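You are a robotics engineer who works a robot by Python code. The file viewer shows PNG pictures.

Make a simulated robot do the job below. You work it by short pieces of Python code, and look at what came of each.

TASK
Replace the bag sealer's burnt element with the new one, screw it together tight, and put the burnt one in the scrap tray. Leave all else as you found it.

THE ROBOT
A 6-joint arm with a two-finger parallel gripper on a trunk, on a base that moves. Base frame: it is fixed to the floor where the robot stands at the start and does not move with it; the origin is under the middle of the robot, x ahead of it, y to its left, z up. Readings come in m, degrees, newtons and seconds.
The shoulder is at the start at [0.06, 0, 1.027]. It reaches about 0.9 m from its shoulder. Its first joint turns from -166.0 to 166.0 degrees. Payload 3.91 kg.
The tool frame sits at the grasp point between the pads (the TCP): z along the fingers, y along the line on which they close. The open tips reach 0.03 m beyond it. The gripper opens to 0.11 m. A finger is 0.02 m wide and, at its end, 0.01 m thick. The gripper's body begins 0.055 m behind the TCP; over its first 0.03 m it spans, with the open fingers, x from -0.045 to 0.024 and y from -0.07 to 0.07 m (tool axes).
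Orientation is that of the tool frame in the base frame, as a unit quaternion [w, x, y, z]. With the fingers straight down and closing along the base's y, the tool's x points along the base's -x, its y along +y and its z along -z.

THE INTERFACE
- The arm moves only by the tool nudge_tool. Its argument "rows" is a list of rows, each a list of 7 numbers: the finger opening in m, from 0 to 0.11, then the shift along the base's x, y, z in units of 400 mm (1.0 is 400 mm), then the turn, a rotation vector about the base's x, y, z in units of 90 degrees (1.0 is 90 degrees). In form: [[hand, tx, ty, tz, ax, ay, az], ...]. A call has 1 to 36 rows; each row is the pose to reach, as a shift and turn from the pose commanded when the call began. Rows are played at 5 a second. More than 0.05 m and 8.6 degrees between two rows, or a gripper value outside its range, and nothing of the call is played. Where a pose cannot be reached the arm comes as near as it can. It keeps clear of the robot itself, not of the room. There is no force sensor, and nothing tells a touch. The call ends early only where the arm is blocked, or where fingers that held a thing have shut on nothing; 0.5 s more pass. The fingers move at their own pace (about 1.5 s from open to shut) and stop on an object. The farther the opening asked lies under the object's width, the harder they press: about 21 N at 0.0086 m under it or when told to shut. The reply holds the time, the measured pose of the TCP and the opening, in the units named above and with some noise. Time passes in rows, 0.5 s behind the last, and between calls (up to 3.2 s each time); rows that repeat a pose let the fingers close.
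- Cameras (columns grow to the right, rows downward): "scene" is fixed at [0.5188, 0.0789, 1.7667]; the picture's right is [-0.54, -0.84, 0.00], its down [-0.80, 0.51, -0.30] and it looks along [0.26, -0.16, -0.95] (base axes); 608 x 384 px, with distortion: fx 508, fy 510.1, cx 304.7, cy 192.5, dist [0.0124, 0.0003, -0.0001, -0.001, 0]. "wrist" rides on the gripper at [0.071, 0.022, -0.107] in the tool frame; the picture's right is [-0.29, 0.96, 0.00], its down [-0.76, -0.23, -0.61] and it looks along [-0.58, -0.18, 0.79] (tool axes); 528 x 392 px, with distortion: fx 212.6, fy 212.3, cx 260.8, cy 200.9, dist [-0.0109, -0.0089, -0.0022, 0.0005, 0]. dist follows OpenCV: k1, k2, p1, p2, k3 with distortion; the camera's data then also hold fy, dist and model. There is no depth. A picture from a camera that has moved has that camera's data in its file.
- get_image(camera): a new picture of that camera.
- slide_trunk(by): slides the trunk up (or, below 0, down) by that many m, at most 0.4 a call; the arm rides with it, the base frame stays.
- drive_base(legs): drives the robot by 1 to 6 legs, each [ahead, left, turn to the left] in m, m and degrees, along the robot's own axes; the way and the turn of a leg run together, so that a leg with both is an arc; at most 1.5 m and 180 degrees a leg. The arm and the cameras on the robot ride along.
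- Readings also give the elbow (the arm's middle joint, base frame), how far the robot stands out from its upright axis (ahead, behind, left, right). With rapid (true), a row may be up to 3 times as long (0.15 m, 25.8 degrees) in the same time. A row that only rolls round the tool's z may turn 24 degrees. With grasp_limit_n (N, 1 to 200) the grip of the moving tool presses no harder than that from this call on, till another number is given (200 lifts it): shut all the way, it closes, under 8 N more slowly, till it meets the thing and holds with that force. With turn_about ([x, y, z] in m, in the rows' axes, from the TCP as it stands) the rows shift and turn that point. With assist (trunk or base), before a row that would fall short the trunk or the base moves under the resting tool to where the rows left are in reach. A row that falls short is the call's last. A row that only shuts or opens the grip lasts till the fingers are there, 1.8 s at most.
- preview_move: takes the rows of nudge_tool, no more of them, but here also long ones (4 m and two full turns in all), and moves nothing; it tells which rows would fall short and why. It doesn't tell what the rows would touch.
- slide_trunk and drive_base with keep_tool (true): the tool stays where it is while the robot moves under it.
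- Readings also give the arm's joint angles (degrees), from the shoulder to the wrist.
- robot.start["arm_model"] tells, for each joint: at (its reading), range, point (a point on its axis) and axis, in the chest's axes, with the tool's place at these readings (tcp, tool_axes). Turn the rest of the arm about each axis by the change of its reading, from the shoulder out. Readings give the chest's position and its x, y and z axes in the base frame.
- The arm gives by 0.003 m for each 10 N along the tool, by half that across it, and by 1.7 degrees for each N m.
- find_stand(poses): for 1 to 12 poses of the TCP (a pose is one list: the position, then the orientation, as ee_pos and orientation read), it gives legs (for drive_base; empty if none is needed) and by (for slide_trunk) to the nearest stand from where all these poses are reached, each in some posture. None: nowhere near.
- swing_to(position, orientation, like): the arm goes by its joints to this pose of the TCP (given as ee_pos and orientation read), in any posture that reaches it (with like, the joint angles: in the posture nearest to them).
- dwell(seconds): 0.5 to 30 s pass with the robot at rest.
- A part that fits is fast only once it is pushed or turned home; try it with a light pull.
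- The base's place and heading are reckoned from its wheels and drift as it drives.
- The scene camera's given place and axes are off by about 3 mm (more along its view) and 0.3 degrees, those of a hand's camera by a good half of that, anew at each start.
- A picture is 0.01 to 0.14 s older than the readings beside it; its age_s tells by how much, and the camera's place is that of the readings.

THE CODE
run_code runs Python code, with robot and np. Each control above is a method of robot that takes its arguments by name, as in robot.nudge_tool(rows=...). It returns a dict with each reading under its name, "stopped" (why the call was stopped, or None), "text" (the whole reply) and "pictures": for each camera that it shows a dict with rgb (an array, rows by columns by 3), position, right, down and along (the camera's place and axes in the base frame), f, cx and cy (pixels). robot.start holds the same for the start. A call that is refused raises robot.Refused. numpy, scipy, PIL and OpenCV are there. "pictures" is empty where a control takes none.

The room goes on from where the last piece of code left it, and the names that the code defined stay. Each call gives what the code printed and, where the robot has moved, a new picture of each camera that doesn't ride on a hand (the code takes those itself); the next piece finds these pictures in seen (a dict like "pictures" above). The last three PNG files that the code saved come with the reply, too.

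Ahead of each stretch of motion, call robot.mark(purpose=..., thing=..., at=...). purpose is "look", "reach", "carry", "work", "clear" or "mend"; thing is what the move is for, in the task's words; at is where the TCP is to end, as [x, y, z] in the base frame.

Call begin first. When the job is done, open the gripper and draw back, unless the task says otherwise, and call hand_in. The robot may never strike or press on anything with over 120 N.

Request:
begin()

```text
The code runs in /workdir/runs/start0.
time: 0.0
ee_pos: [0.3099, -0.3221, 1.0278]
orientation: [0.0, 0.0, 1.0, 0.0]
gripper_width: 0.1099
joint angles: [52.2, 20.9, 0.0, 89.4, 0.0, 69.7, -52.2]
elbow: [0.1192, -0.081, 1.3734]
trunk travel left (down, up): [-0.467, 0.123]
robot x, y, heading: [-0.0057, -0.0013, -0.2]
stands out: [0.364, 0.296, 0.296, 0.391]
chest position: [-0.0003, -0.0008, 1.0264]
chest axes: [[1.0, 0.0, -0.0002], [0.0, 1.0, 0.0002], [0.0002, -0.0002, 1.0]]
at 0 s; pictures: scene
```

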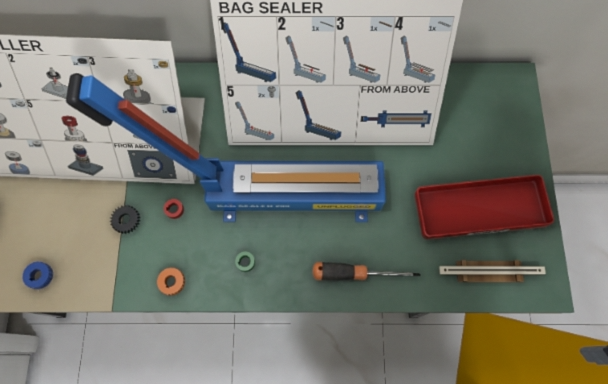

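```python
import cv2, json
from PIL import Image
s=robot.start
for k,v in s.items():
    if k!='pictures': print(k, v)
for c,p in s['pictures'].items():
    print(c,{k:v for k,v in p.items() if k!='rgb'})
img=s['pictures']['scene']['rgb']
Image.fromarray(img).resize((1824,1152),Image.LANCZOS).save('s0.png')
Image.fromarray(img[0:150,205:470]).resize((1590,900),Image.LANCZOS).save('s1.png')
w=robot.get_image(camera='wrist')
print(w['text'])
p=w['pictures']['wrist']
print({k:v for k,v in p.items() if k!='rgb'})
Image.fromarray(p['rgb']).resize((1056,784),Image.LANCZOS).save('w0.png')
```

```text
stopped None
text time: 0.0
ee_pos: [0.3099, -0.3221, 1.0278]
orientation: [0.0, 0.0, 1.0, 0.0]
gripper_width: 0.1099
joint angles: [52.2, 20.9, 0.0, 89.4, 0.0, 69.7, -52.2]
elbow: [0.1192, -0.081, 1.3734]
trunk travel left (down, up): [-0.467, 0.123]
robot x, y, heading: [-0.0057, -0.0013, -0.2]
stands out: [0.364, 0.296, 0.296, 0.391]
chest position: [-0.0003, -0.0008, 1.0264]
chest axes: [[1.0, 0.0, -0.0002], [0.0, 1.0, 0.0002], [0.0002, -0.0002, 1.0]]
time 0.0
ee_pos [0.3099, -0.3221, 1.0278]
orientation [0.0, 0.0, 1.0, 0.0]
gripper_width 0.1099
joint angles [52.2, 20.9, 0.0, 89.4, 0.0, 69.7, -52.2]
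elbow [0.1192, -0.081, 1.3734]
trunk travel left (down, up) [-0.467, 0.123]
robot x, y, heading [-0.0057, -0.0013, -0.2]
stands out [0.364, 0.296, 0.296, 0.391]
chest position [-0.0003, -0.0008, 1.0264]
chest axes [[1.0, 0.0, -0.0002], [0.0, 1.0, 0.0002], [0.0002, -0.0002, 1.0]]
arm_model {'at': [52.17, 20.92, 0.0, 89.42, -0.01, 69.65, -52.16], 'range': [[-164.0, 164.0], [-84.0, 118.0], [0.0, 0.0], [2.0, 152.0], [-164.0, 164.0], [-115.0, 115.0], [-172.0, 172.0]], 'point': [[0.0598, 0.0002, -0.1655], [0.0598, 0.0002, 0.0002], [0.0837, -0.0306, 0.1022], [0.1222, -0.0802, 0.3509], [0.1777, -0.1516, 0.2854], [0.3091, -0.3208, 0.2061], [0.3091, -0.3209, 0.1361]], 'axis': [[0.0002, -0.0002, -1.0], [0.7898, 0.6133, 0.0], [0.0, 0.0, 0.0], [0.7898, 0.6133, 0.0], [0.5751, -0.7406, -0.3474], [0.7898, 0.6134, 0.0], [0.0002, -0.0003, -1.0]], 'slides': [False, False, False, False, False, False, False], 'tcp': [0.3091, -0.3209, 0.0011], 'tool_axes': [[-1.0, 0.0, -0.0002], [0.0, 1.0, -0.0003], [0.0002, -0.0003, -1.0]]}
scene {'position': array([0.5188, 0.0789, 1.7667]), 'right': array([-0.5354, -0.8446,  0.    ]), 'down': array([-0.8045,  0.5101, -0.3042]), 'along': array([ 0.2569, -0.1629, -0.9526]), 'f': 508.0, 'cx': 304.7, 'cy': 192.5, 'fy': 510.1, 'dist': array([ 0.0124,  0.0003, -0.0001, -0.001 ,  0.    ]), 'model': 'radial', 'age_s': 0.119}
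wrist {'position': array([ 0.2385, -0.2992,  1.1337]), 'right': array([2.896e-01, 9.572e-01, 5.000e-04]), 'down': array([ 0.7603, -0.2303,  0.6073]), 'along': array([ 0.5814, -0.1755, -0.7945]), 'f': 212.6, 'cx': 260.8, 'cy': 200.9, 'fy': 212.3, 'dist': array([-0.0109, -0.0089, -0.0022,  0.0005,  0.    ]), 'model': 'radial', 'age_s': 0.111}
taken
{'position': array([ 0.2385, -0.2992,  1.1337]), 'right': array([2.896e-01, 9.572e-01, 5.000e-04]), 'down': array([ 0.7603, -0.2303,  0.6073]), 'along': array([ 0.5814, -0.1755, -0.7945]), 'f': 212.6, 'cx': 260.8, 'cy': 200.9, 'fy': 212.3, 'dist': array([-0.0109, -0.0089, -0.0022,  0.0005,  0.    ]), 'model': 'radial', 'age_s': 0.111}
at 0 s; pictures: s0.png, s1.png, w0.png
```

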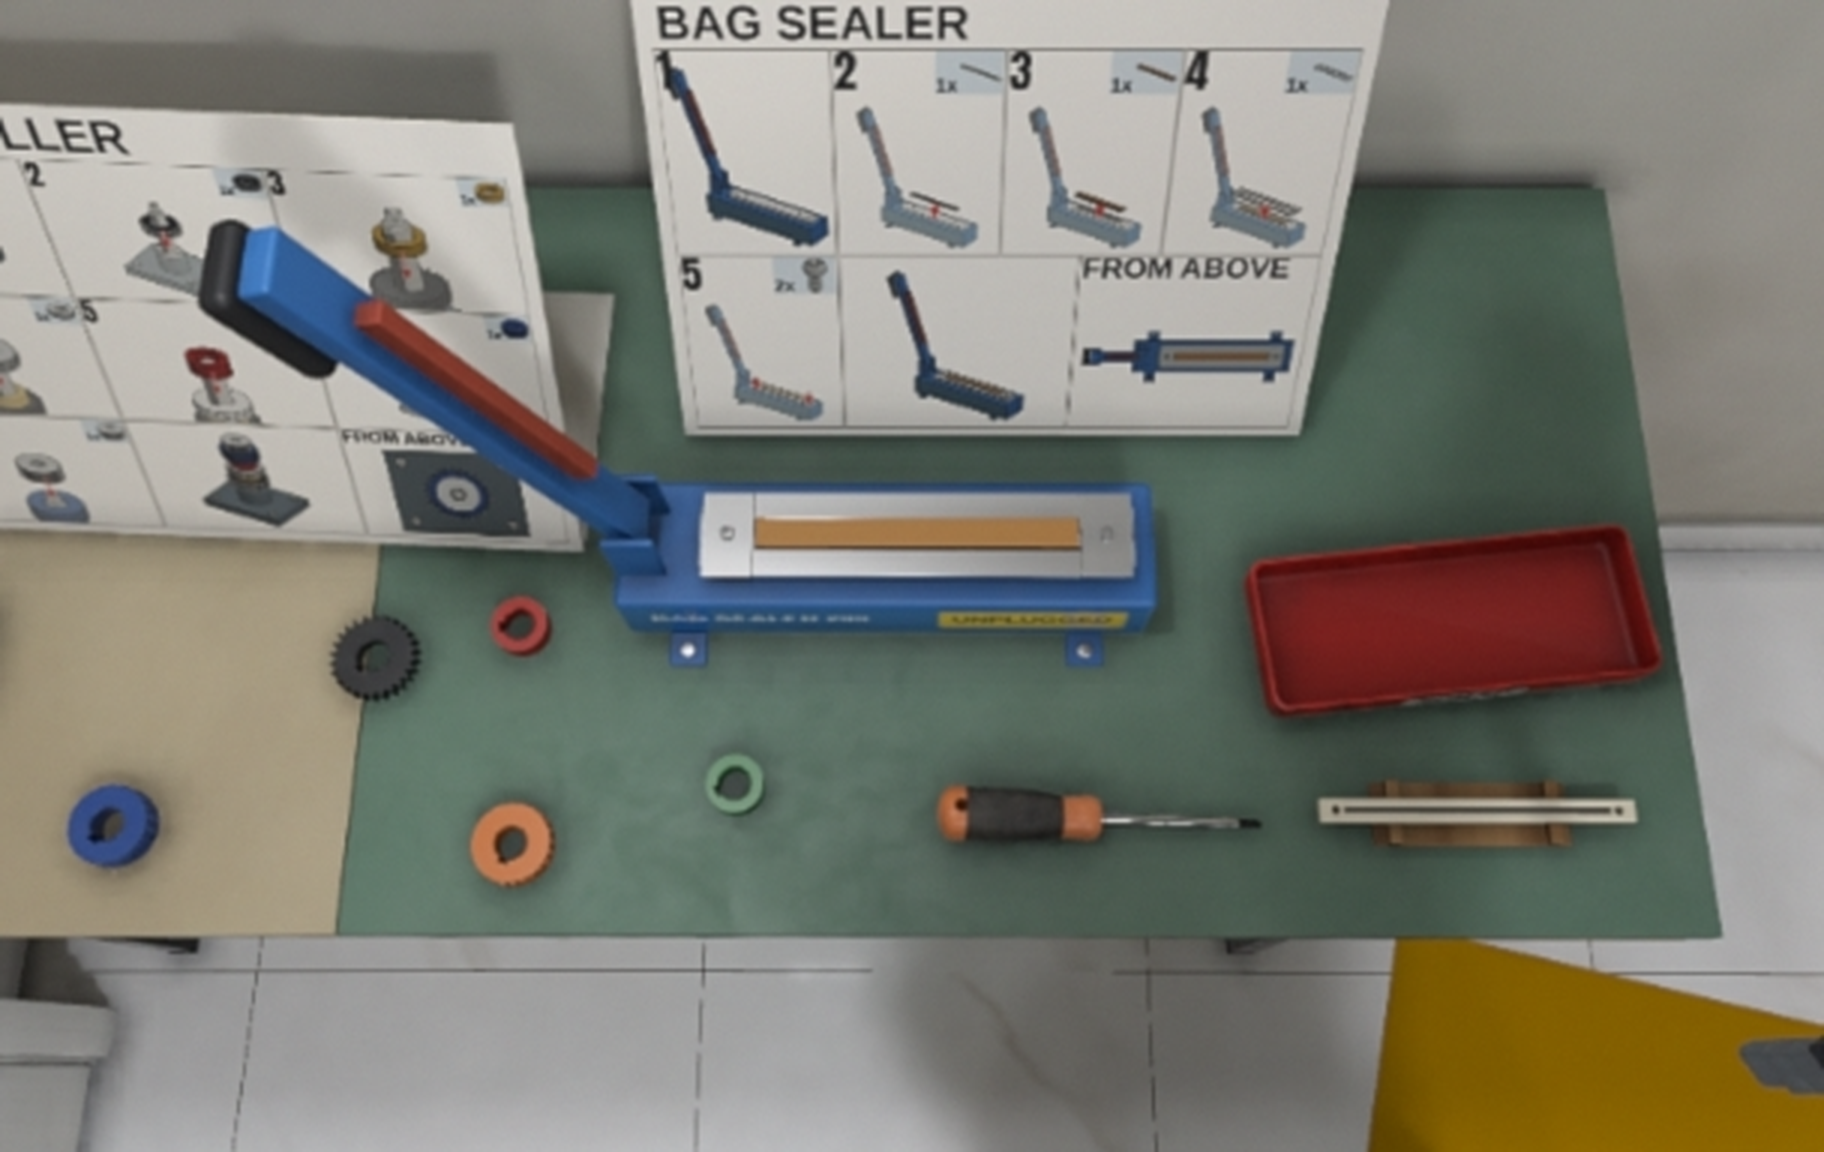

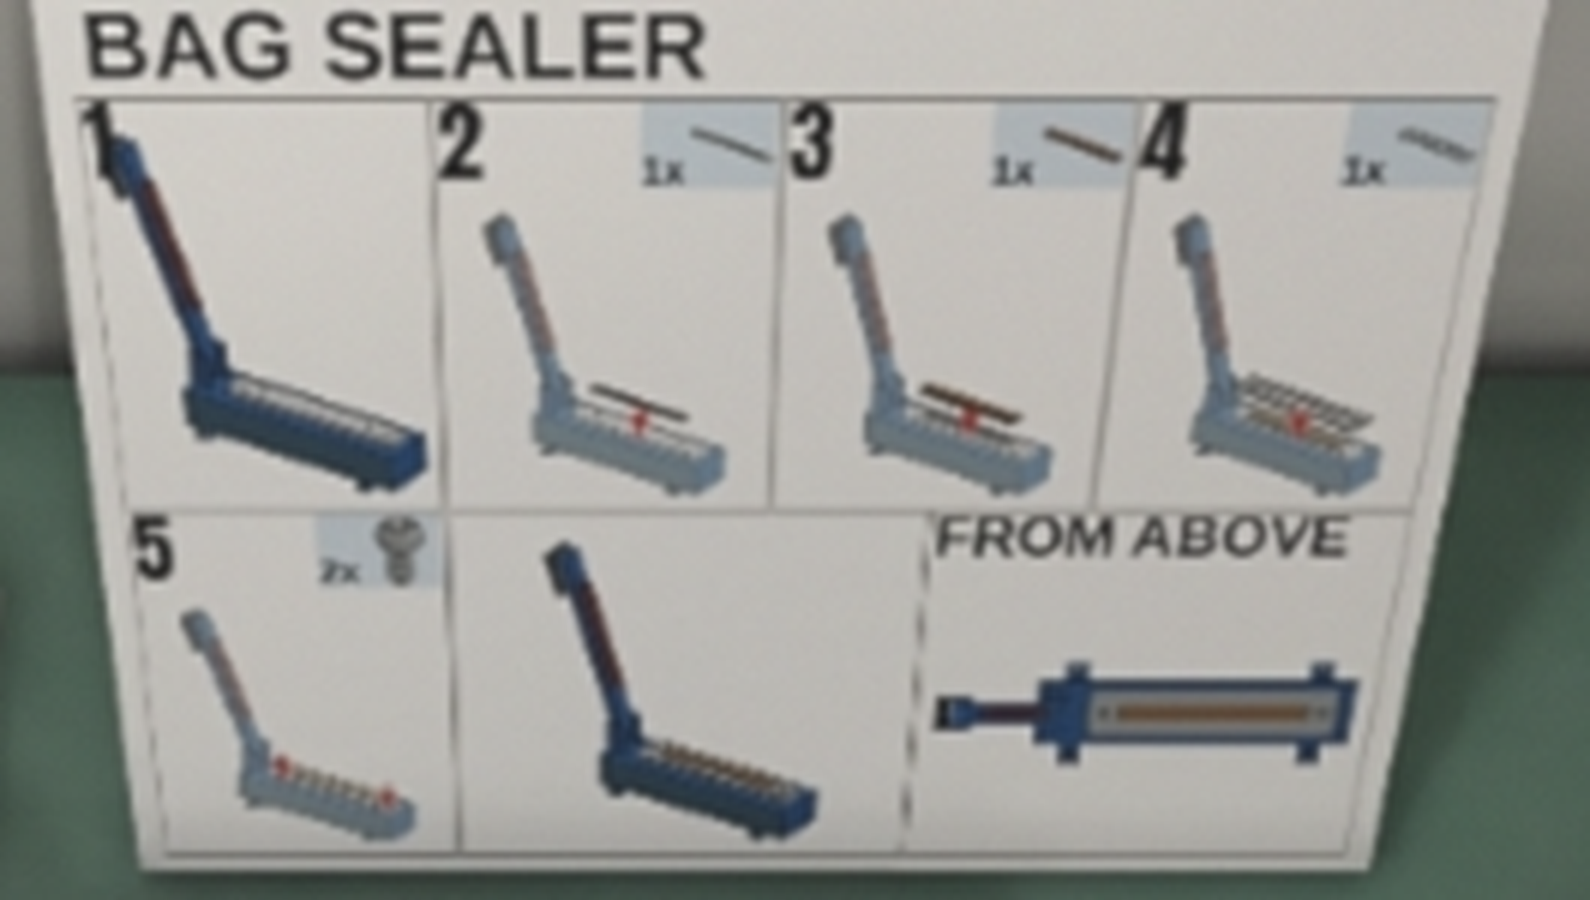

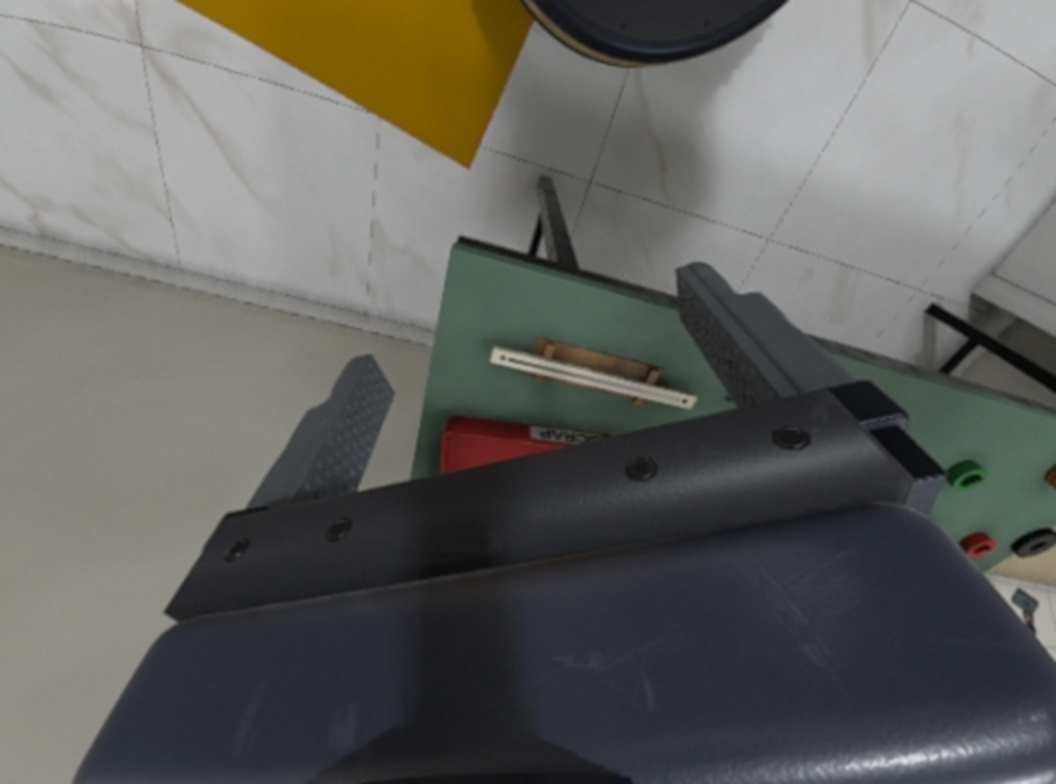

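```python
from scipy.spatial.transform import Rotation as Rot
def avg(cam,n=12):
    ims=[];p=None
    for i in range(n):
        p=robot.get_image(camera=cam)['pictures'][cam]; ims.append(p['rgb'].astype(float))
    p=dict(p); p['rgb']=np.mean(ims,0)
    return p
def K(p): return np.array([[p['f'],0,p['cx']],[0,p['fy'],p['cy']],[0,0,1.]])
def ray(p,uv):
    xy=cv2.undistortPoints(np.array([[uv]],float),K(p),np.array(p['dist'],float))[0,0]
    d=xy[0]*np.array(p['right'])+xy[1]*np.array(p['down'])+np.array(p['along'])
    return np.array(p['position'],float),d/np.linalg.norm(d)
def onz(p,uv,z):
    o,d=ray(p,uv); return o+d*(z-o[2])/d[2]
def proj(p,X):
    X=np.atleast_2d(np.array(X,float))-np.array(p['position'])
    Rm=np.array([p['right'],p['down'],p['along']])
    c=X@Rm.T
    return cv2.projectPoints(c,np.zeros(3),np.zeros(3),K(p),np.array(p['dist'],float))[0][:,0,:]
def tri(*obs):
    A=np.zeros((3,3));b=np.zeros(3);rs=[]
    for p,uv in obs:
        o,d=ray(p,uv);M=np.eye(3)-np.outer(d,d);A+=M;b+=M@o;rs.append((o,M))
    X=np.linalg.solve(A,b)
    return X,[round(float(np.linalg.norm(M@(X-o))),4) for o,M in rs]
def crop(p,x0,y0,x1,y1,sc,name,grid=10,pts=None,gain=1.0):
    im=np.clip(p['rgb'][y0:y1,x0:x1]*gain,0,255).astype(np.float32)
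    im=cv2.resize(im,None,fx=sc,fy=sc,interpolation=cv2.INTER_CUBIC)
    im=np.ascontiguousarray(np.clip(im,0,255).astype(np.uint8))
    if grid:
        for x in range((x0//grid+1)*grid,x1,grid):
            X=int((x-x0+0.5)*sc); cv2.line(im,(X,0),(X,8),(255,255,0),1); cv2.putText(im,str(x),(X-12,20),0,0.38,(255,255,0),1)
            for y in range((y0//grid+1)*grid,y1,grid):
                Y=int((y-y0+0.5)*sc); cv2.circle(im,(X,Y),1,(255,255,0),-1)
        for y in range((y0//grid+1)*grid,y1,grid):
            Y=int((y-y0+0.5)*sc); cv2.line(im,(0,Y),(8,Y),(255,255,0),1); cv2.putText(im,str(y),(10,Y+4),0,0.38,(255,255,0),1)
    if pts is not None:
        for u,v in pts:
            cv2.drawMarker(im,(int(round((u-x0+0.5)*sc)),int(round((v-y0+0.5)*sc))),(255,0,255),cv2.MARKER_CROSS,9,1)
    Image.fromarray(im).save(name)
S0=avg('scene',16); W0=avg('wrist',12)
crop(S0,195,145,400,230,8,'a.png')
crop(S0,300,165,580,320,6,'b.png')
crop(W0,200,100,380,250,8,'c.png')
print(robot.get_image(camera='scene').keys())
```

```text
dict_keys(['stopped', 'text', 'taken', 'pictures'])
at 0 s; pictures: a.png, b.png, c.png
```

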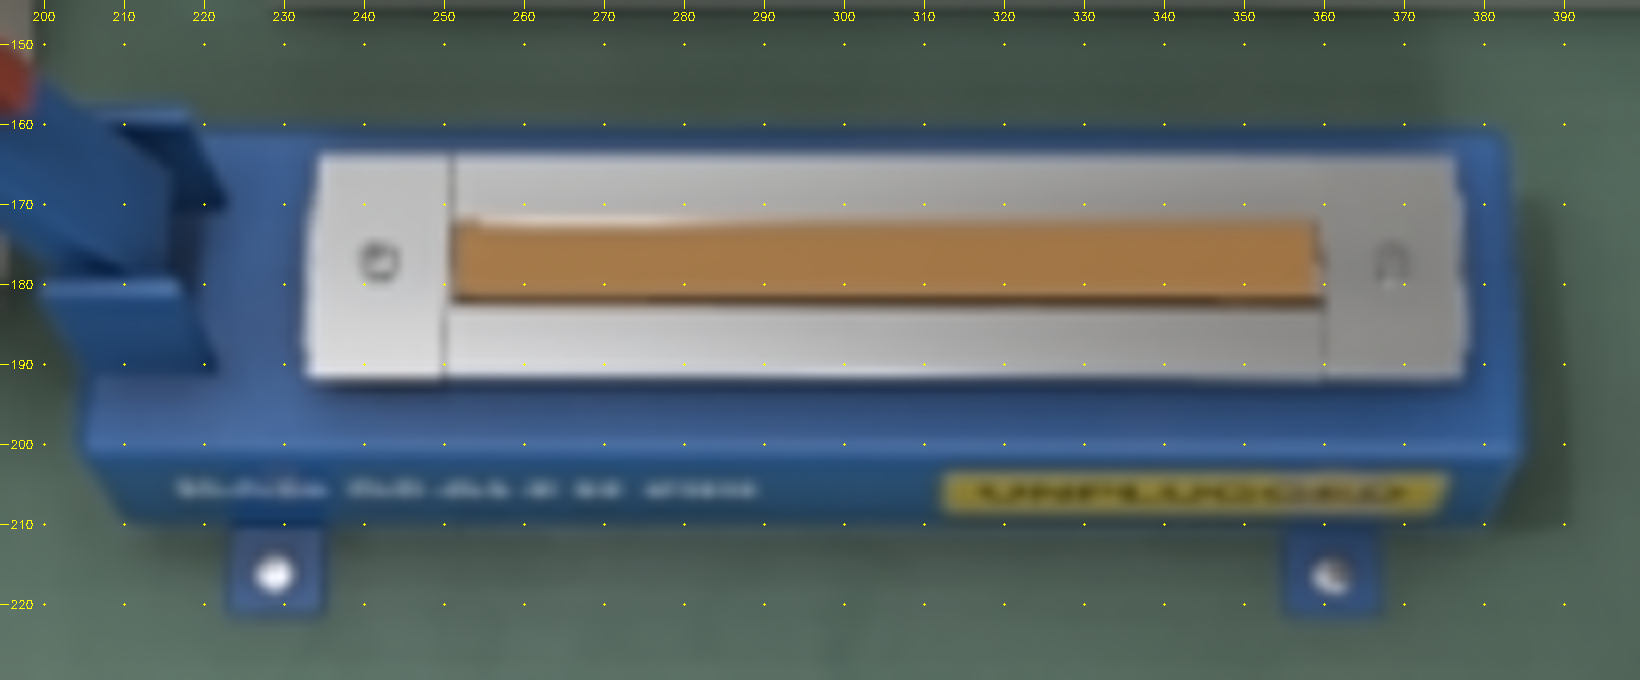

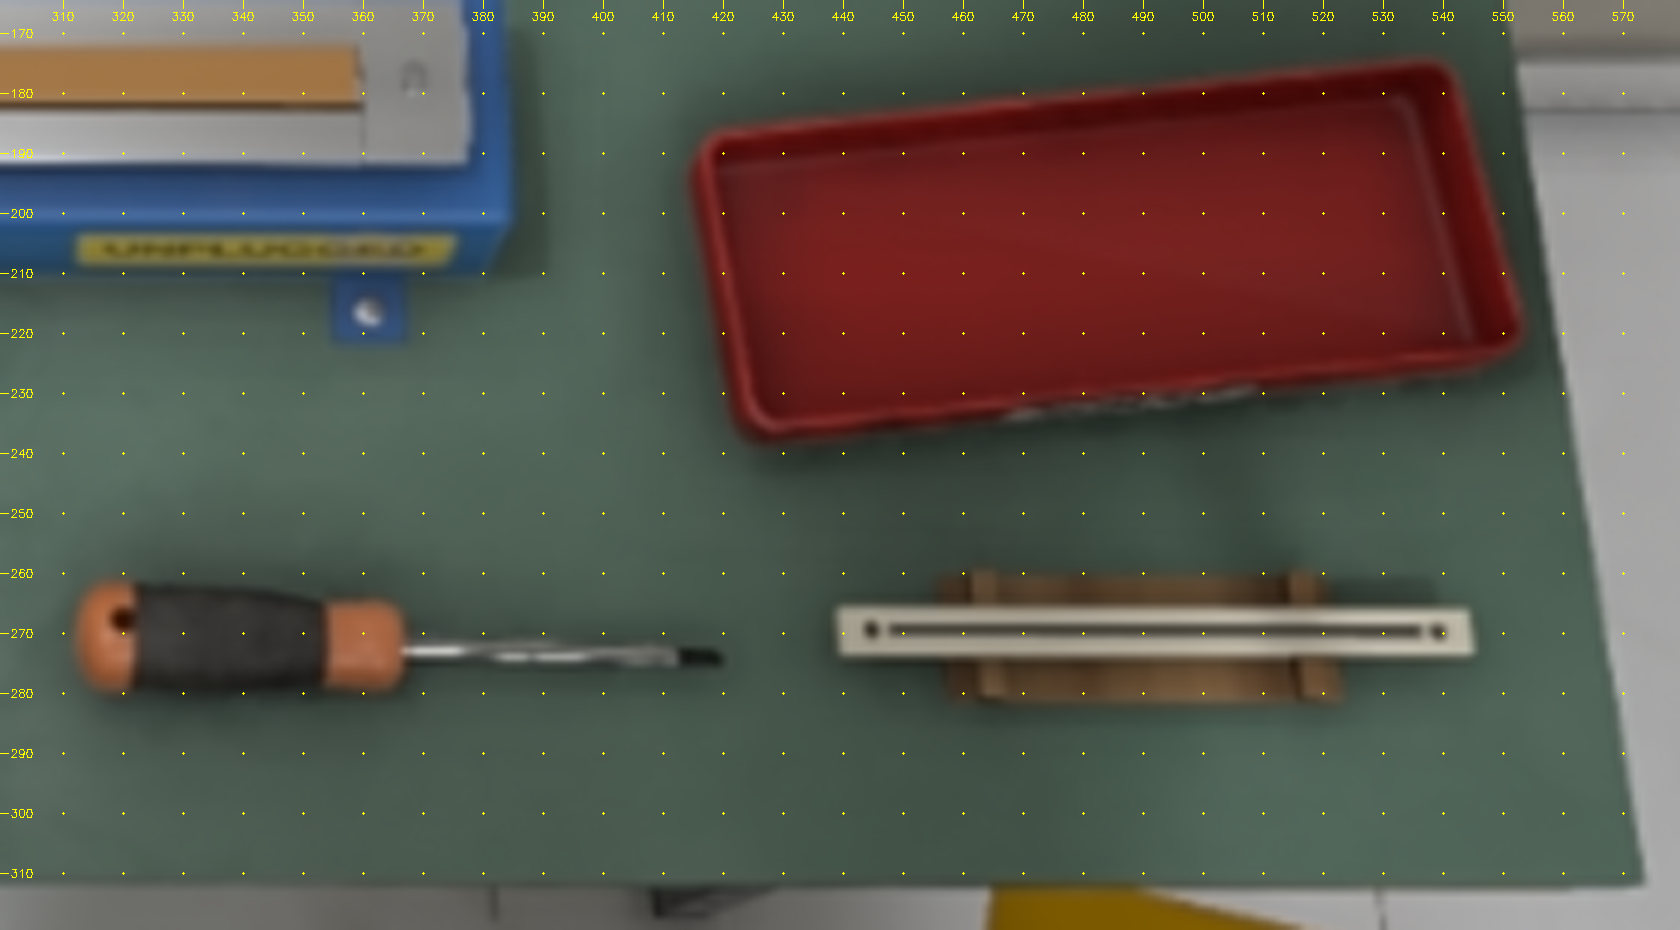

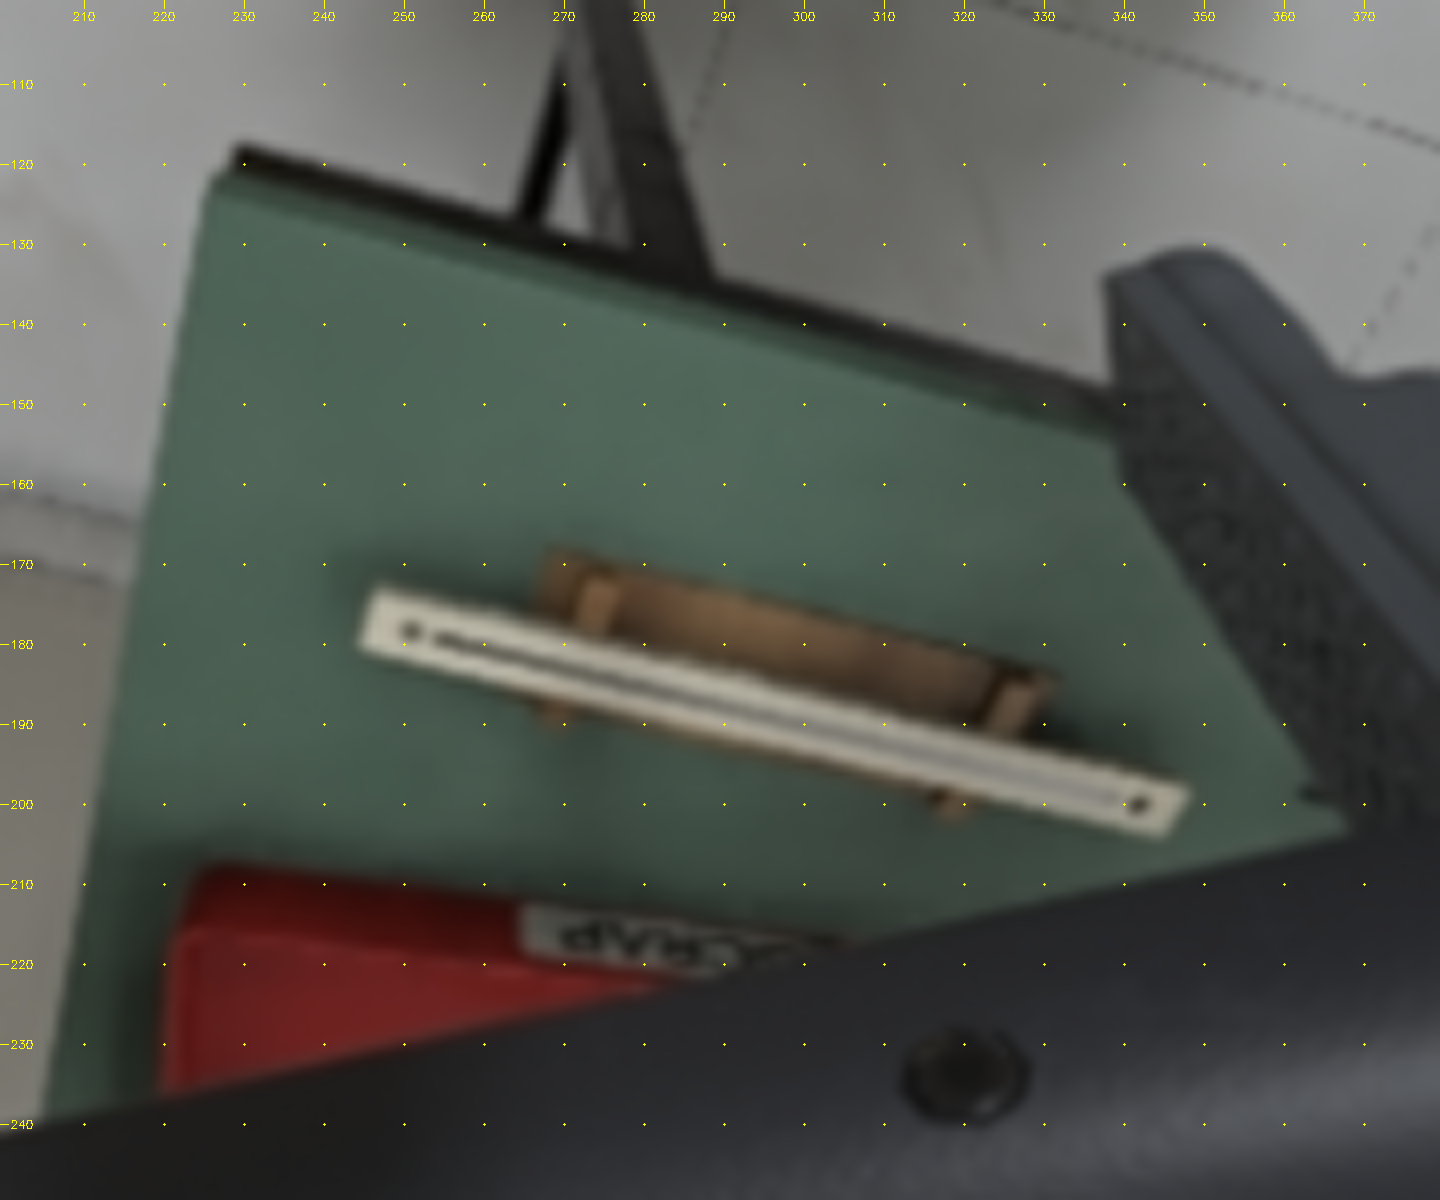

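```python
np.set_printoptions(precision=4,suppress=True,linewidth=150)
print('hole L',tri((S0,(444.7,269.3)),(W0,(341.8,200.0))))
print('hole R',tri((S0,(539.2,269.7)),(W0,(251.0,178.4))))
print('corner',tri((S0,(573.5,311.8)),(W0,(225.3,123.3))))
print('sd tip',tri((S0,(420,274.2)),(W0,(361.7,198.4))))
print('green',tri((S0,(244.7,260.7)),(W0,(483,238))))
print('red',tri((S0,(173,207.5)),(W0,(489.5,273.5))))
crop(S0,205,0,470,150,6,'a.png',grid=0)
crop(S0,355,85,445,145,16,'b.png',grid=0)
crop(S0,225,85,345,145,14,'c.png',grid=0)
```

```text
hole L (array([ 0.5082, -0.2238,  0.8211]), [0.0008, 0.0008])
hole R (array([ 0.4137, -0.3693,  0.8249]), [0.0001, 0.0001])
corner (array([ 0.3196, -0.3789,  0.8104]), [0.0002, 0.0002])
sd tip (array([ 0.5259, -0.1835,  0.8084]), [0.0014, 0.0014])
green (array([0.724 , 0.0829, 0.8109]), [0.001, 0.001])
red (array([0.8883, 0.1481, 0.8133]), [0.0012, 0.0012])
at 0 s; pictures: a.png, b.png, c.png
```

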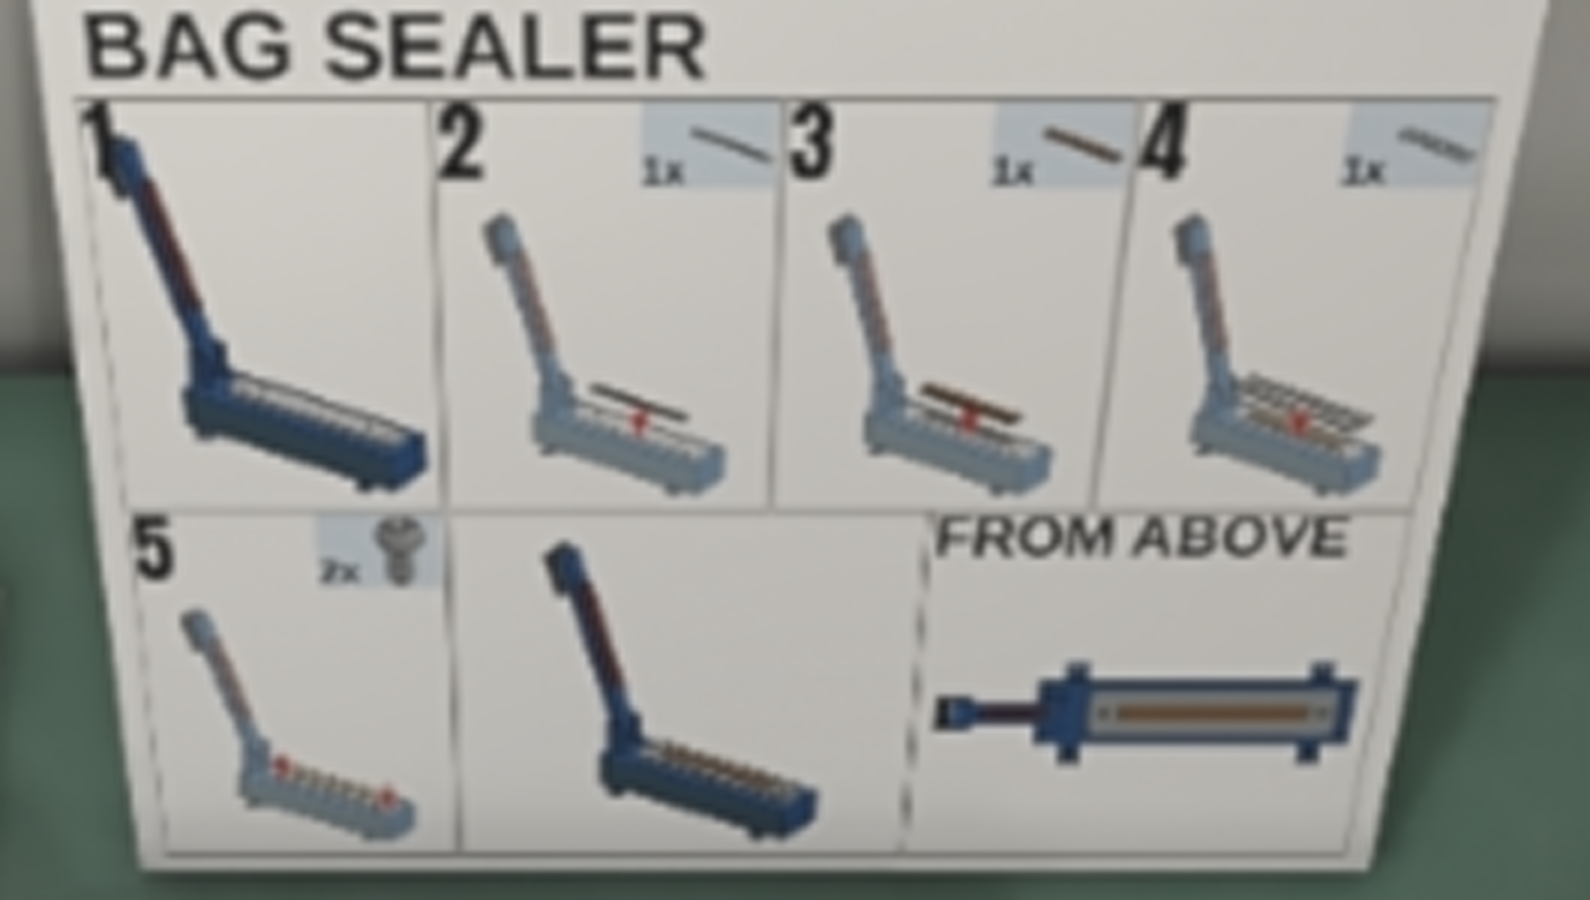

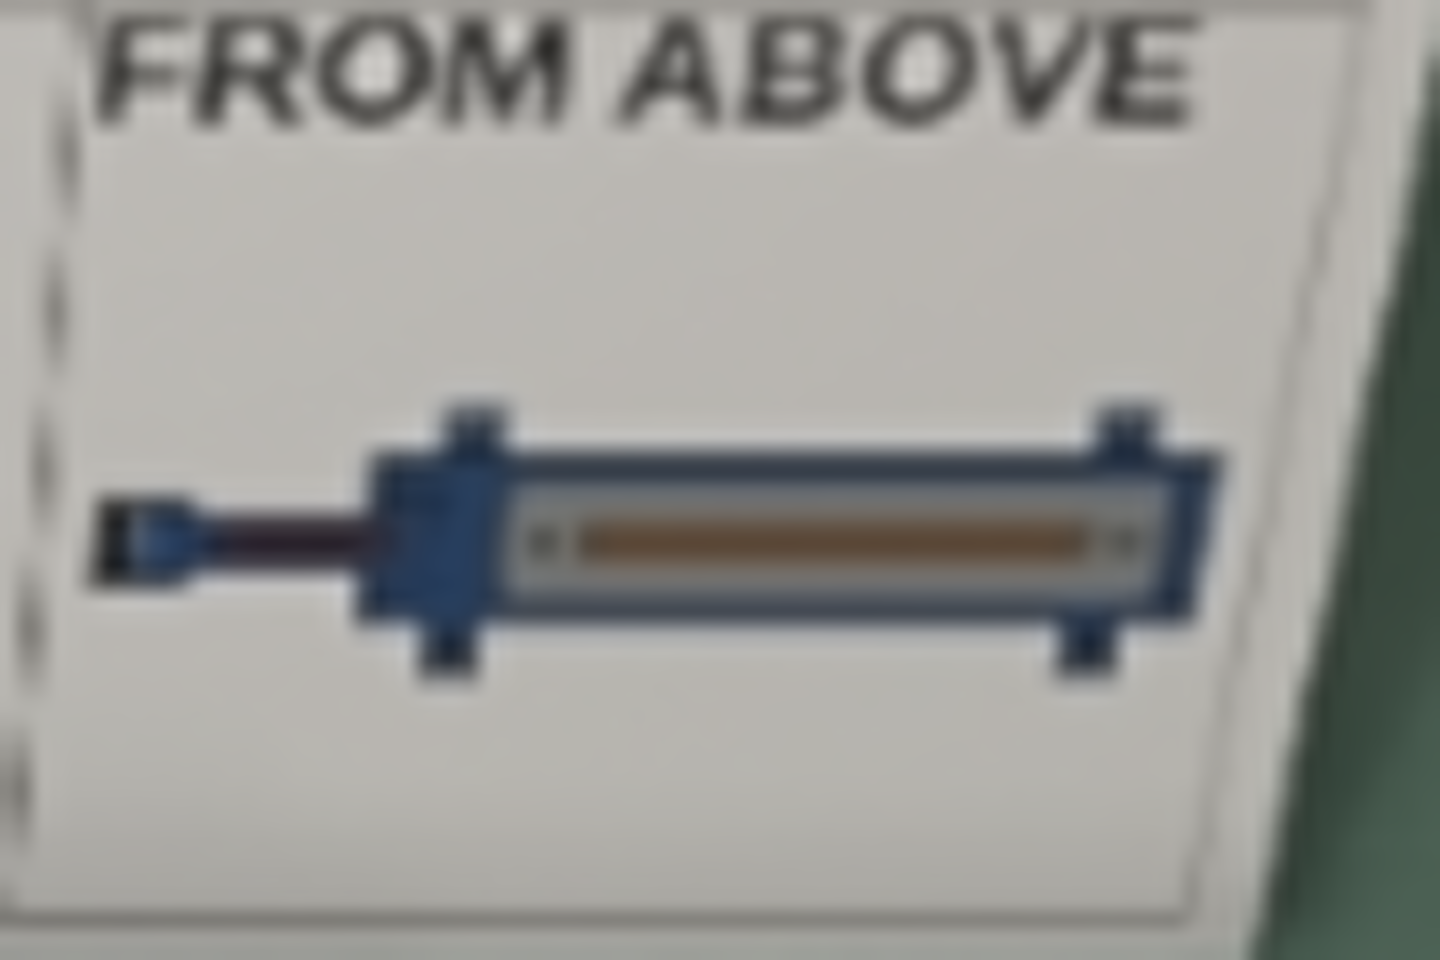

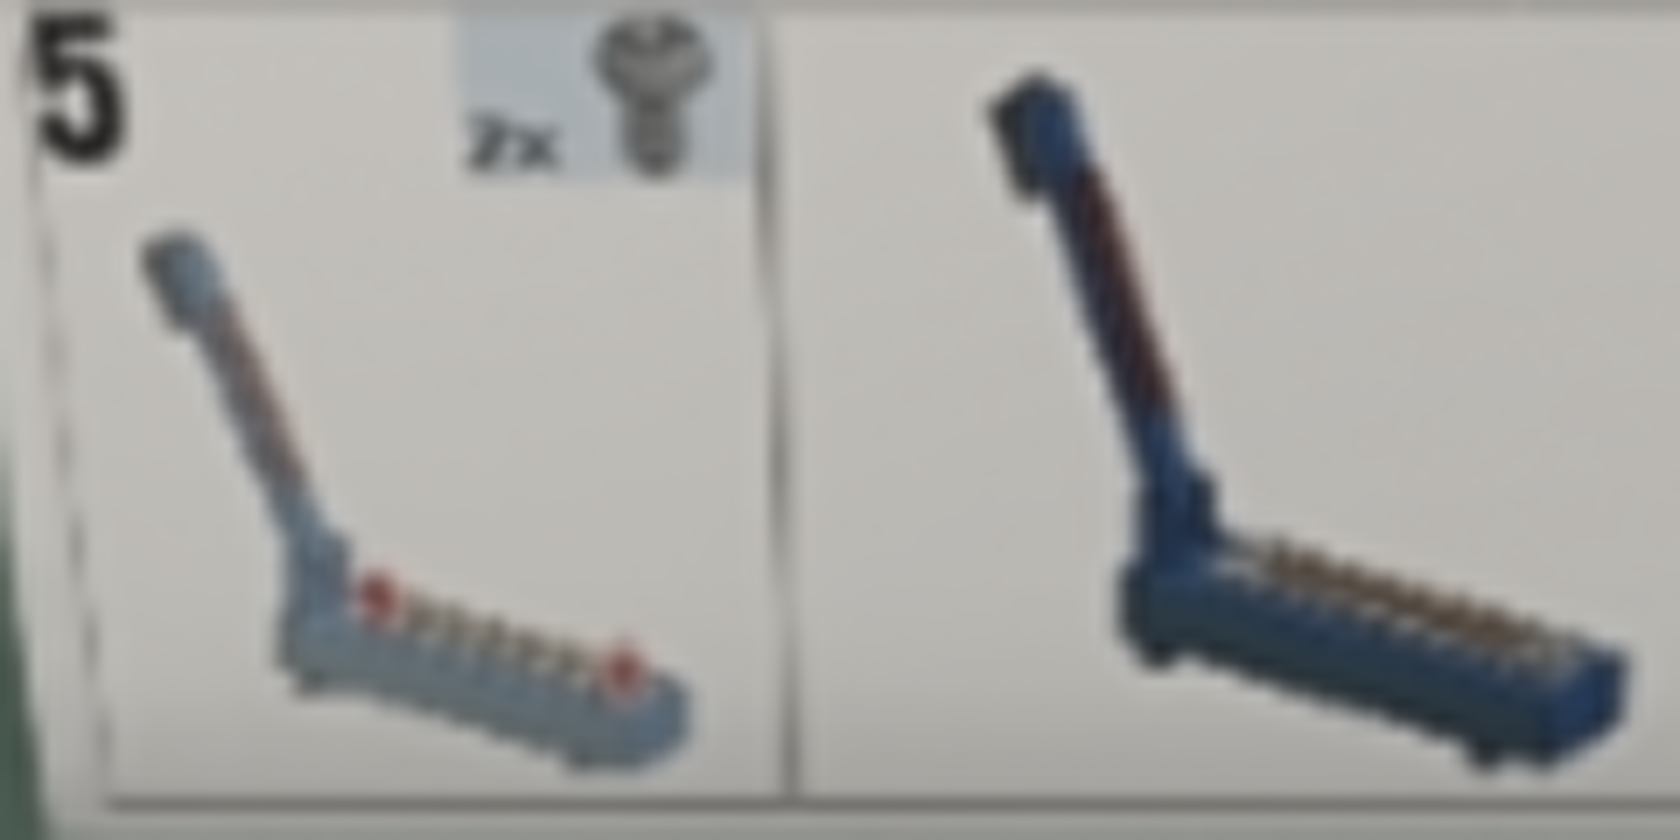

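```python
U=np.array([-0.5354,-0.8446,0]);U/=np.linalg.norm(U);Z=np.array([0,0,1.]);V=np.cross(Z,U)
TB=np.array([U,V,Z]).T
def T(X): return TB.T@np.array(X,float)
def B(u,v=None,z=None):
    return TB@(np.array(u,float) if v is None else np.array([u,v,z],float))
zt=0.805
for n,uv,z in [('edge L',(113,311.3),zt),('corner',(573.5,311.8),zt),('back',(535,63),zt),('footL',(228.8,216.2),zt+.004),('footR',(361,216.5),zt+.004),
  ('body bot L',(210,210),zt),('body bot R',(380.5,210),zt),
  ('sd butt',(312.3,270.3),zt+.016),('sd neck',(366.7,272.3),zt+.016),('sd tip',(420,274.2),zt+.012),('sd w1',(325,261.3),zt+.016),('sd w2',(325,279.7),zt+.016),
  ('green',(244.7,260.7),zt+.01),('orange',(170,281),zt+.01),('sheetL',(229,145),zt),('sheetR',(433,145),zt),
  ('tray1',(416,187),zt+.03),('tray2',(541,174),zt+.03),('tray3',(553,222),zt+.03),('tray4',(424,237),zt+.03),
  ('el1',(439,265.5),.823),('el2',(544.3,265.8),.823),('el3',(545.3,273.7),.823),('el4',(439.3,273.6),.823)]:
    print(n,T(onz(S0,uv,z)))
for z in (0.85,0.86,0.87,0.88):
    print(z,[T(onz(S0,uv,z))[:2] for uv in [(205,201),(385,201),(383,161),(241.8,177.3),(368.6,177.5),(232.7,191.5),(377.7,191.8),(376.3,163.8),(234.4,163.8)]])
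print('robot',T([0,0,0]),'shoulder',T([0.06,0,1]),'tcp',T(s['ee_pos']), 'cam',T(S0['position']))
```

```text
edge L [-0.6978  0.474   0.805 ]
corner [0.1516 0.473  0.805 ]
back [0.1527 0.995  0.805 ]
footL [-0.4923  0.6535  0.809 ]
footR [-0.2346  0.6528  0.809 ]
body bot L [-0.5303  0.6671  0.805 ]
body bot R [-0.1953  0.6671  0.805 ]
sd butt [-0.3302  0.5464  0.821 ]
sd neck [-0.229   0.5427  0.821 ]
sd tip [-0.1291  0.5398  0.817 ]
sd w1 [-0.3063  0.5632  0.821 ]
sd w2 [-0.3067  0.529   0.821 ]
green [-0.4574  0.5654  0.815 ]
orange [-0.5949  0.5277  0.815 ]
sheetL [-0.4993  0.8047  0.805 ]
sheetR [-0.0816  0.8047  0.805 ]
tray1 [-0.1293  0.7046  0.835 ]
tray2 [0.1153 0.731  0.835 ]
tray3 [0.1243 0.6352 0.835 ]
tray4 [-0.1209  0.6063  0.835 ]
el1 [-0.094  0.555  0.823]
el2 [0.1017 0.5547 0.823 ]
el3 [0.1014 0.5401 0.823 ]
el4 [-0.0946  0.54    0.823 ]
0.85 [array([-0.532 ,  0.6719]), array([-0.193 ,  0.6719]), array([-0.193 ,  0.7523]), array([-0.4646,  0.719 ]), array([-0.2221,  0.7187]), array([-0.4807,  0.6906]), array([-0.206,  0.69 ]), array([-0.2062,  0.7465]), array([-0.4799,  0.7465])]
0.86 [array([-0.53  ,  0.6689]), array([-0.1947,  0.6689]), array([-0.1947,  0.7484]), array([-0.4633,  0.7155]), array([-0.2235,  0.7151]), array([-0.4793,  0.6874]), array([-0.2075,  0.6868]), array([-0.2077,  0.7427]), array([-0.4784,  0.7427])]
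0.87 [array([-0.5279,  0.6659]), array([-0.1963,  0.6659]), array([-0.1963,  0.7445]), array([-0.462,  0.712]), array([-0.2248,  0.7116]), array([-0.4778,  0.6842]), array([-0.209 ,  0.6836]), array([-0.2092,  0.7389]), array([-0.4769,  0.7389])]
0.88 [array([-0.5259,  0.6629]), array([-0.198 ,  0.6629]), array([-0.198 ,  0.7406]), array([-0.4607,  0.7085]), array([-0.2261,  0.7081]), array([-0.4763,  0.681 ]), array([-0.2105,  0.6804]), array([-0.2107,  0.7351]), array([-0.4754,  0.735 ])]
robot [0. 0. 0.] shoulder [-0.0321  0.0507  1.    ] tcp [0.1061 0.4342 1.0278] cam [-0.3444  0.3959  1.7667]
at 0 s; pictures: none, as the robot has not moved
```

```python
def onv(p,uv,v):
    o,d=ray(p,uv); o=T(o); d=T(d); return o+d*(v-o[1])/d[1]
crop(S0,50,60,240,200,8,'a.png')
for uv,v in [((86,86),.707),((89,98),.695),((92,77),.719),((124,105),.707),((197,157),.707),((215,175),.707),((217,180),.69)]:
    print(uv,onv(S0,uv,v))
# sheet: side edges at const u
def onu(p,uv,u):
    o,d=ray(p,uv); o=T(o); d=T(d); return o+d*(u-o[0])/d[0]
print('sheet top',onu(S0,(210.5,0),-.4993),onu(S0,(463,0),-.0816))
AM=s['arm_model']
from scipy.optimize import least_squares
def fk(q):
    Rm=np.eye(3);t=np.zeros(3);pts=[]
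    for i in range(7):
        ax=np.array(AM['axis'][i]);pt=np.array(AM['point'][i])
        pts.append(Rm@pt+t)
        if np.linalg.norm(ax)<.5: continue
        r=Rot.from_rotvec(ax/np.linalg.norm(ax)*np.radians(q[i]-AM['at'][i])).as_matrix()
        t=t+Rm@(pt-r@pt);Rm=Rm@r
    return Rm@np.array(AM['tcp'])+t,Rm@np.array(AM['tool_axes']).T,np.array(pts)
def ik(P,Rt,chest,q0):
    idx=[0,1,3,4,5,6]
    def f(x):
        q=np.zeros(7);q[idx]=x;p,r,_=fk(q)
        return np.r_[(p+chest-P)*5,Rot.from_matrix(r@Rt.T).as_rotvec()]
    r=least_squares(f,np.array(q0,float)[idx]);q=np.zeros(7);q[idx]=r.x
    return q,np.linalg.norm(r.fun)
def Rz(d): return Rot.from_euler('z',d,degrees=True).as_matrix()
def Ry(d): return Rot.from_euler('y',d,degrees=True).as_matrix()
def Rdown(phi):
    # tool down, tool x (camera side) along table azimuth phi (0=+u, 90=+v)
    x=B(np.cos(np.radians(phi)),np.sin(np.radians(phi)),0);z=-Z
    return np.array([x,np.cross(z,x),z]).T
th=25
for cz in (1.03,1.1):
  chest=B(-.168,.164,cz); print('chest',chest)
  for su in (-.46,-.226):
    q=[0,40,0,60,0,70,0]
    for phi in list(range(-90,-226,-45))+list(range(-90,91,45)):
        if phi==-90: q=[0,40,0,60,0,70,0]
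        Rt=Rdown(phi)@Ry(-th)
        q,e=ik(B(su,.708,1.05),Rt,chest,q);print(su,phi,q.round(0),round(e,3))
  zz=B(np.cos(np.radians(th)),0,-np.sin(np.radians(th)));xx=B(np.sin(np.radians(th)),0,np.cos(np.radians(th)))
  Rg=np.array([xx,np.cross(zz,xx),zz]).T
  for q0 in ([0,40,0,100,60,70,-90],[0,40,0,100,-60,70,-90]):
    print('grasp',ik(B(-.29,.545,.83),Rg,chest,q0))
```

```text
(86, 86) [-0.6098  0.707   1.216 ]
(89, 98) [-0.6078  0.695   1.2082]
(92, 77) [-0.6039  0.719   1.2165]
(124, 105) [-0.5805  0.707   1.167 ]
(197, 157) [-0.5222  0.707   0.9845]
(215, 175) [-0.5073  0.707   0.8966]
(217, 180) [-0.4992  0.69    0.9181]
sheet top [-0.4993  0.9517  1.0638] [-0.0816  0.9557  1.0589]
chest [0.2285 0.0541 1.03  ]
-0.46 -90 [ -0.  32.   0.  74. -16.  54.  40.] 0.0
-0.46 -135 [ -4.  41.   0.  60. -25.  77.  87.] 0.0
-0.46 -180 [ -3.  52.   0.  40. -21. 102. 123.] 0.0
-0.46 -225 [  2.  61.   0.  23.  -7. 120. 163.] 0.0
-0.46 -90 [ -0.  32.   0.  74. -16.  54.  40.] 0.0
-0.46 -45 [  8.  31.   0.  75.  11.  51. -26.] 0.0
-0.46 0 [ 13.  38.   0.  64.  25.  71. -77.] 0.0
-0.46 45 [  13.   49.    0.   45.   23.   97. -115.] 0.0
-0.46 90 [   8.   60.    0.   26.   11.  117. -153.] 0.0
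-0.226 -90 [29. 21.  0. 89. -2. 45.  5.] 0.0
-0.226 -135 [ 21.  26.   0.  83. -24.  59.  67.] 0.0
-0.226 -180 [ 20.  35.   0.  68. -25.  83. 107.] 0.0
-0.226 -225 [ 23.  44.   0.  54. -15. 102. 143.] 0.0
-0.226 -90 [29. 21.  0. 89. -2. 45.  5.] 0.0
-0.226 -45 [ 37.  25.   0.  84.  23.  56. -60.] 0.0
-0.226 0 [  39.   34.    0.   70.   25.   80. -102.] 0.0
-0.226 45 [  36.   43.    0.   55.   16.  100. -138.] 0.0
-0.226 90 [  30.   48.    0.   48.    1.  110. -177.] 0.0
grasp (array([ -7.4367,  61.5498,   0.    ,  91.6558, -44.5006,  83.3512, -20.4073]), np.float64(1.027678742060797e-13))
grasp (array([ -7.4367,  61.5498,   0.    ,  91.6558, -44.5006,  83.3512, -20.4073]), np.float64(2.329242481681825e-13))
chest [0.2285 0.0541 1.1   ]
-0.46 -90 [ -0.  37.   0.  79. -19.  44.  44.] 0.0
-0.46 -135 [ -4.  45.   0.  66. -27.  68.  91.] 0.0
-0.46 -180 [ -3.  55.   0.  47. -20.  93. 127.] 0.0
-0.46 -225 [  2.  62.   0.  33.  -7. 109. 164.] 0.0
-0.46 -90 [ -0.  37.   0.  79. -19.  44.  44.] 0.0
-0.46 -45 [  8.  36.   0.  81.  13.  41. -29.] 0.0
-0.46 0 [ 13.  42.   0.  70.  27.  62. -82.] 0.0
-0.46 45 [  13.   52.    0.   51.   22.   88. -119.] 0.0
-0.46 90 [   8.   61.    0.   35.   10.  107. -155.] 0.0
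-0.226 -90 [29. 27.  0. 95. -3. 33.  6.] 0.0
-0.226 -135 [ 21.  31.   0.  88. -28.  50.  72.] 0.0
-0.226 -180 [ 20.  40.   0.  74. -25.  74. 112.] 0.0
-0.226 -225 [ 23.  48.   0.  60. -14.  93. 146.] 0.0
-0.226 -90 [29. 27.  0. 95. -3. 33.  6.] 0.0
-0.226 -45 [ 37.  30.   0.  90.  26.  46. -66.] 0.0
-0.226 0 [  39.   39.    0.   76.   26.   71. -107.] 0.0
-0.226 45 [  36.   47.    0.   61.   16.   91. -141.] 0.0
-0.226 90 [  30.   51.    0.   54.    1.  100. -177.] 0.0
grasp (array([ -7.4387,  72.0863,   0.    ,  86.7568, -45.1039,  79.3495, -16.3899]), np.float64(2.5523979932658864e-09))
grasp (array([ -7.4387,  72.0863,   0.    ,  86.7568, -45.1039,  79.3495, -16.3899]), np.float64(7.067225822063317e-12))
at 0 s; pictures: a.png
```

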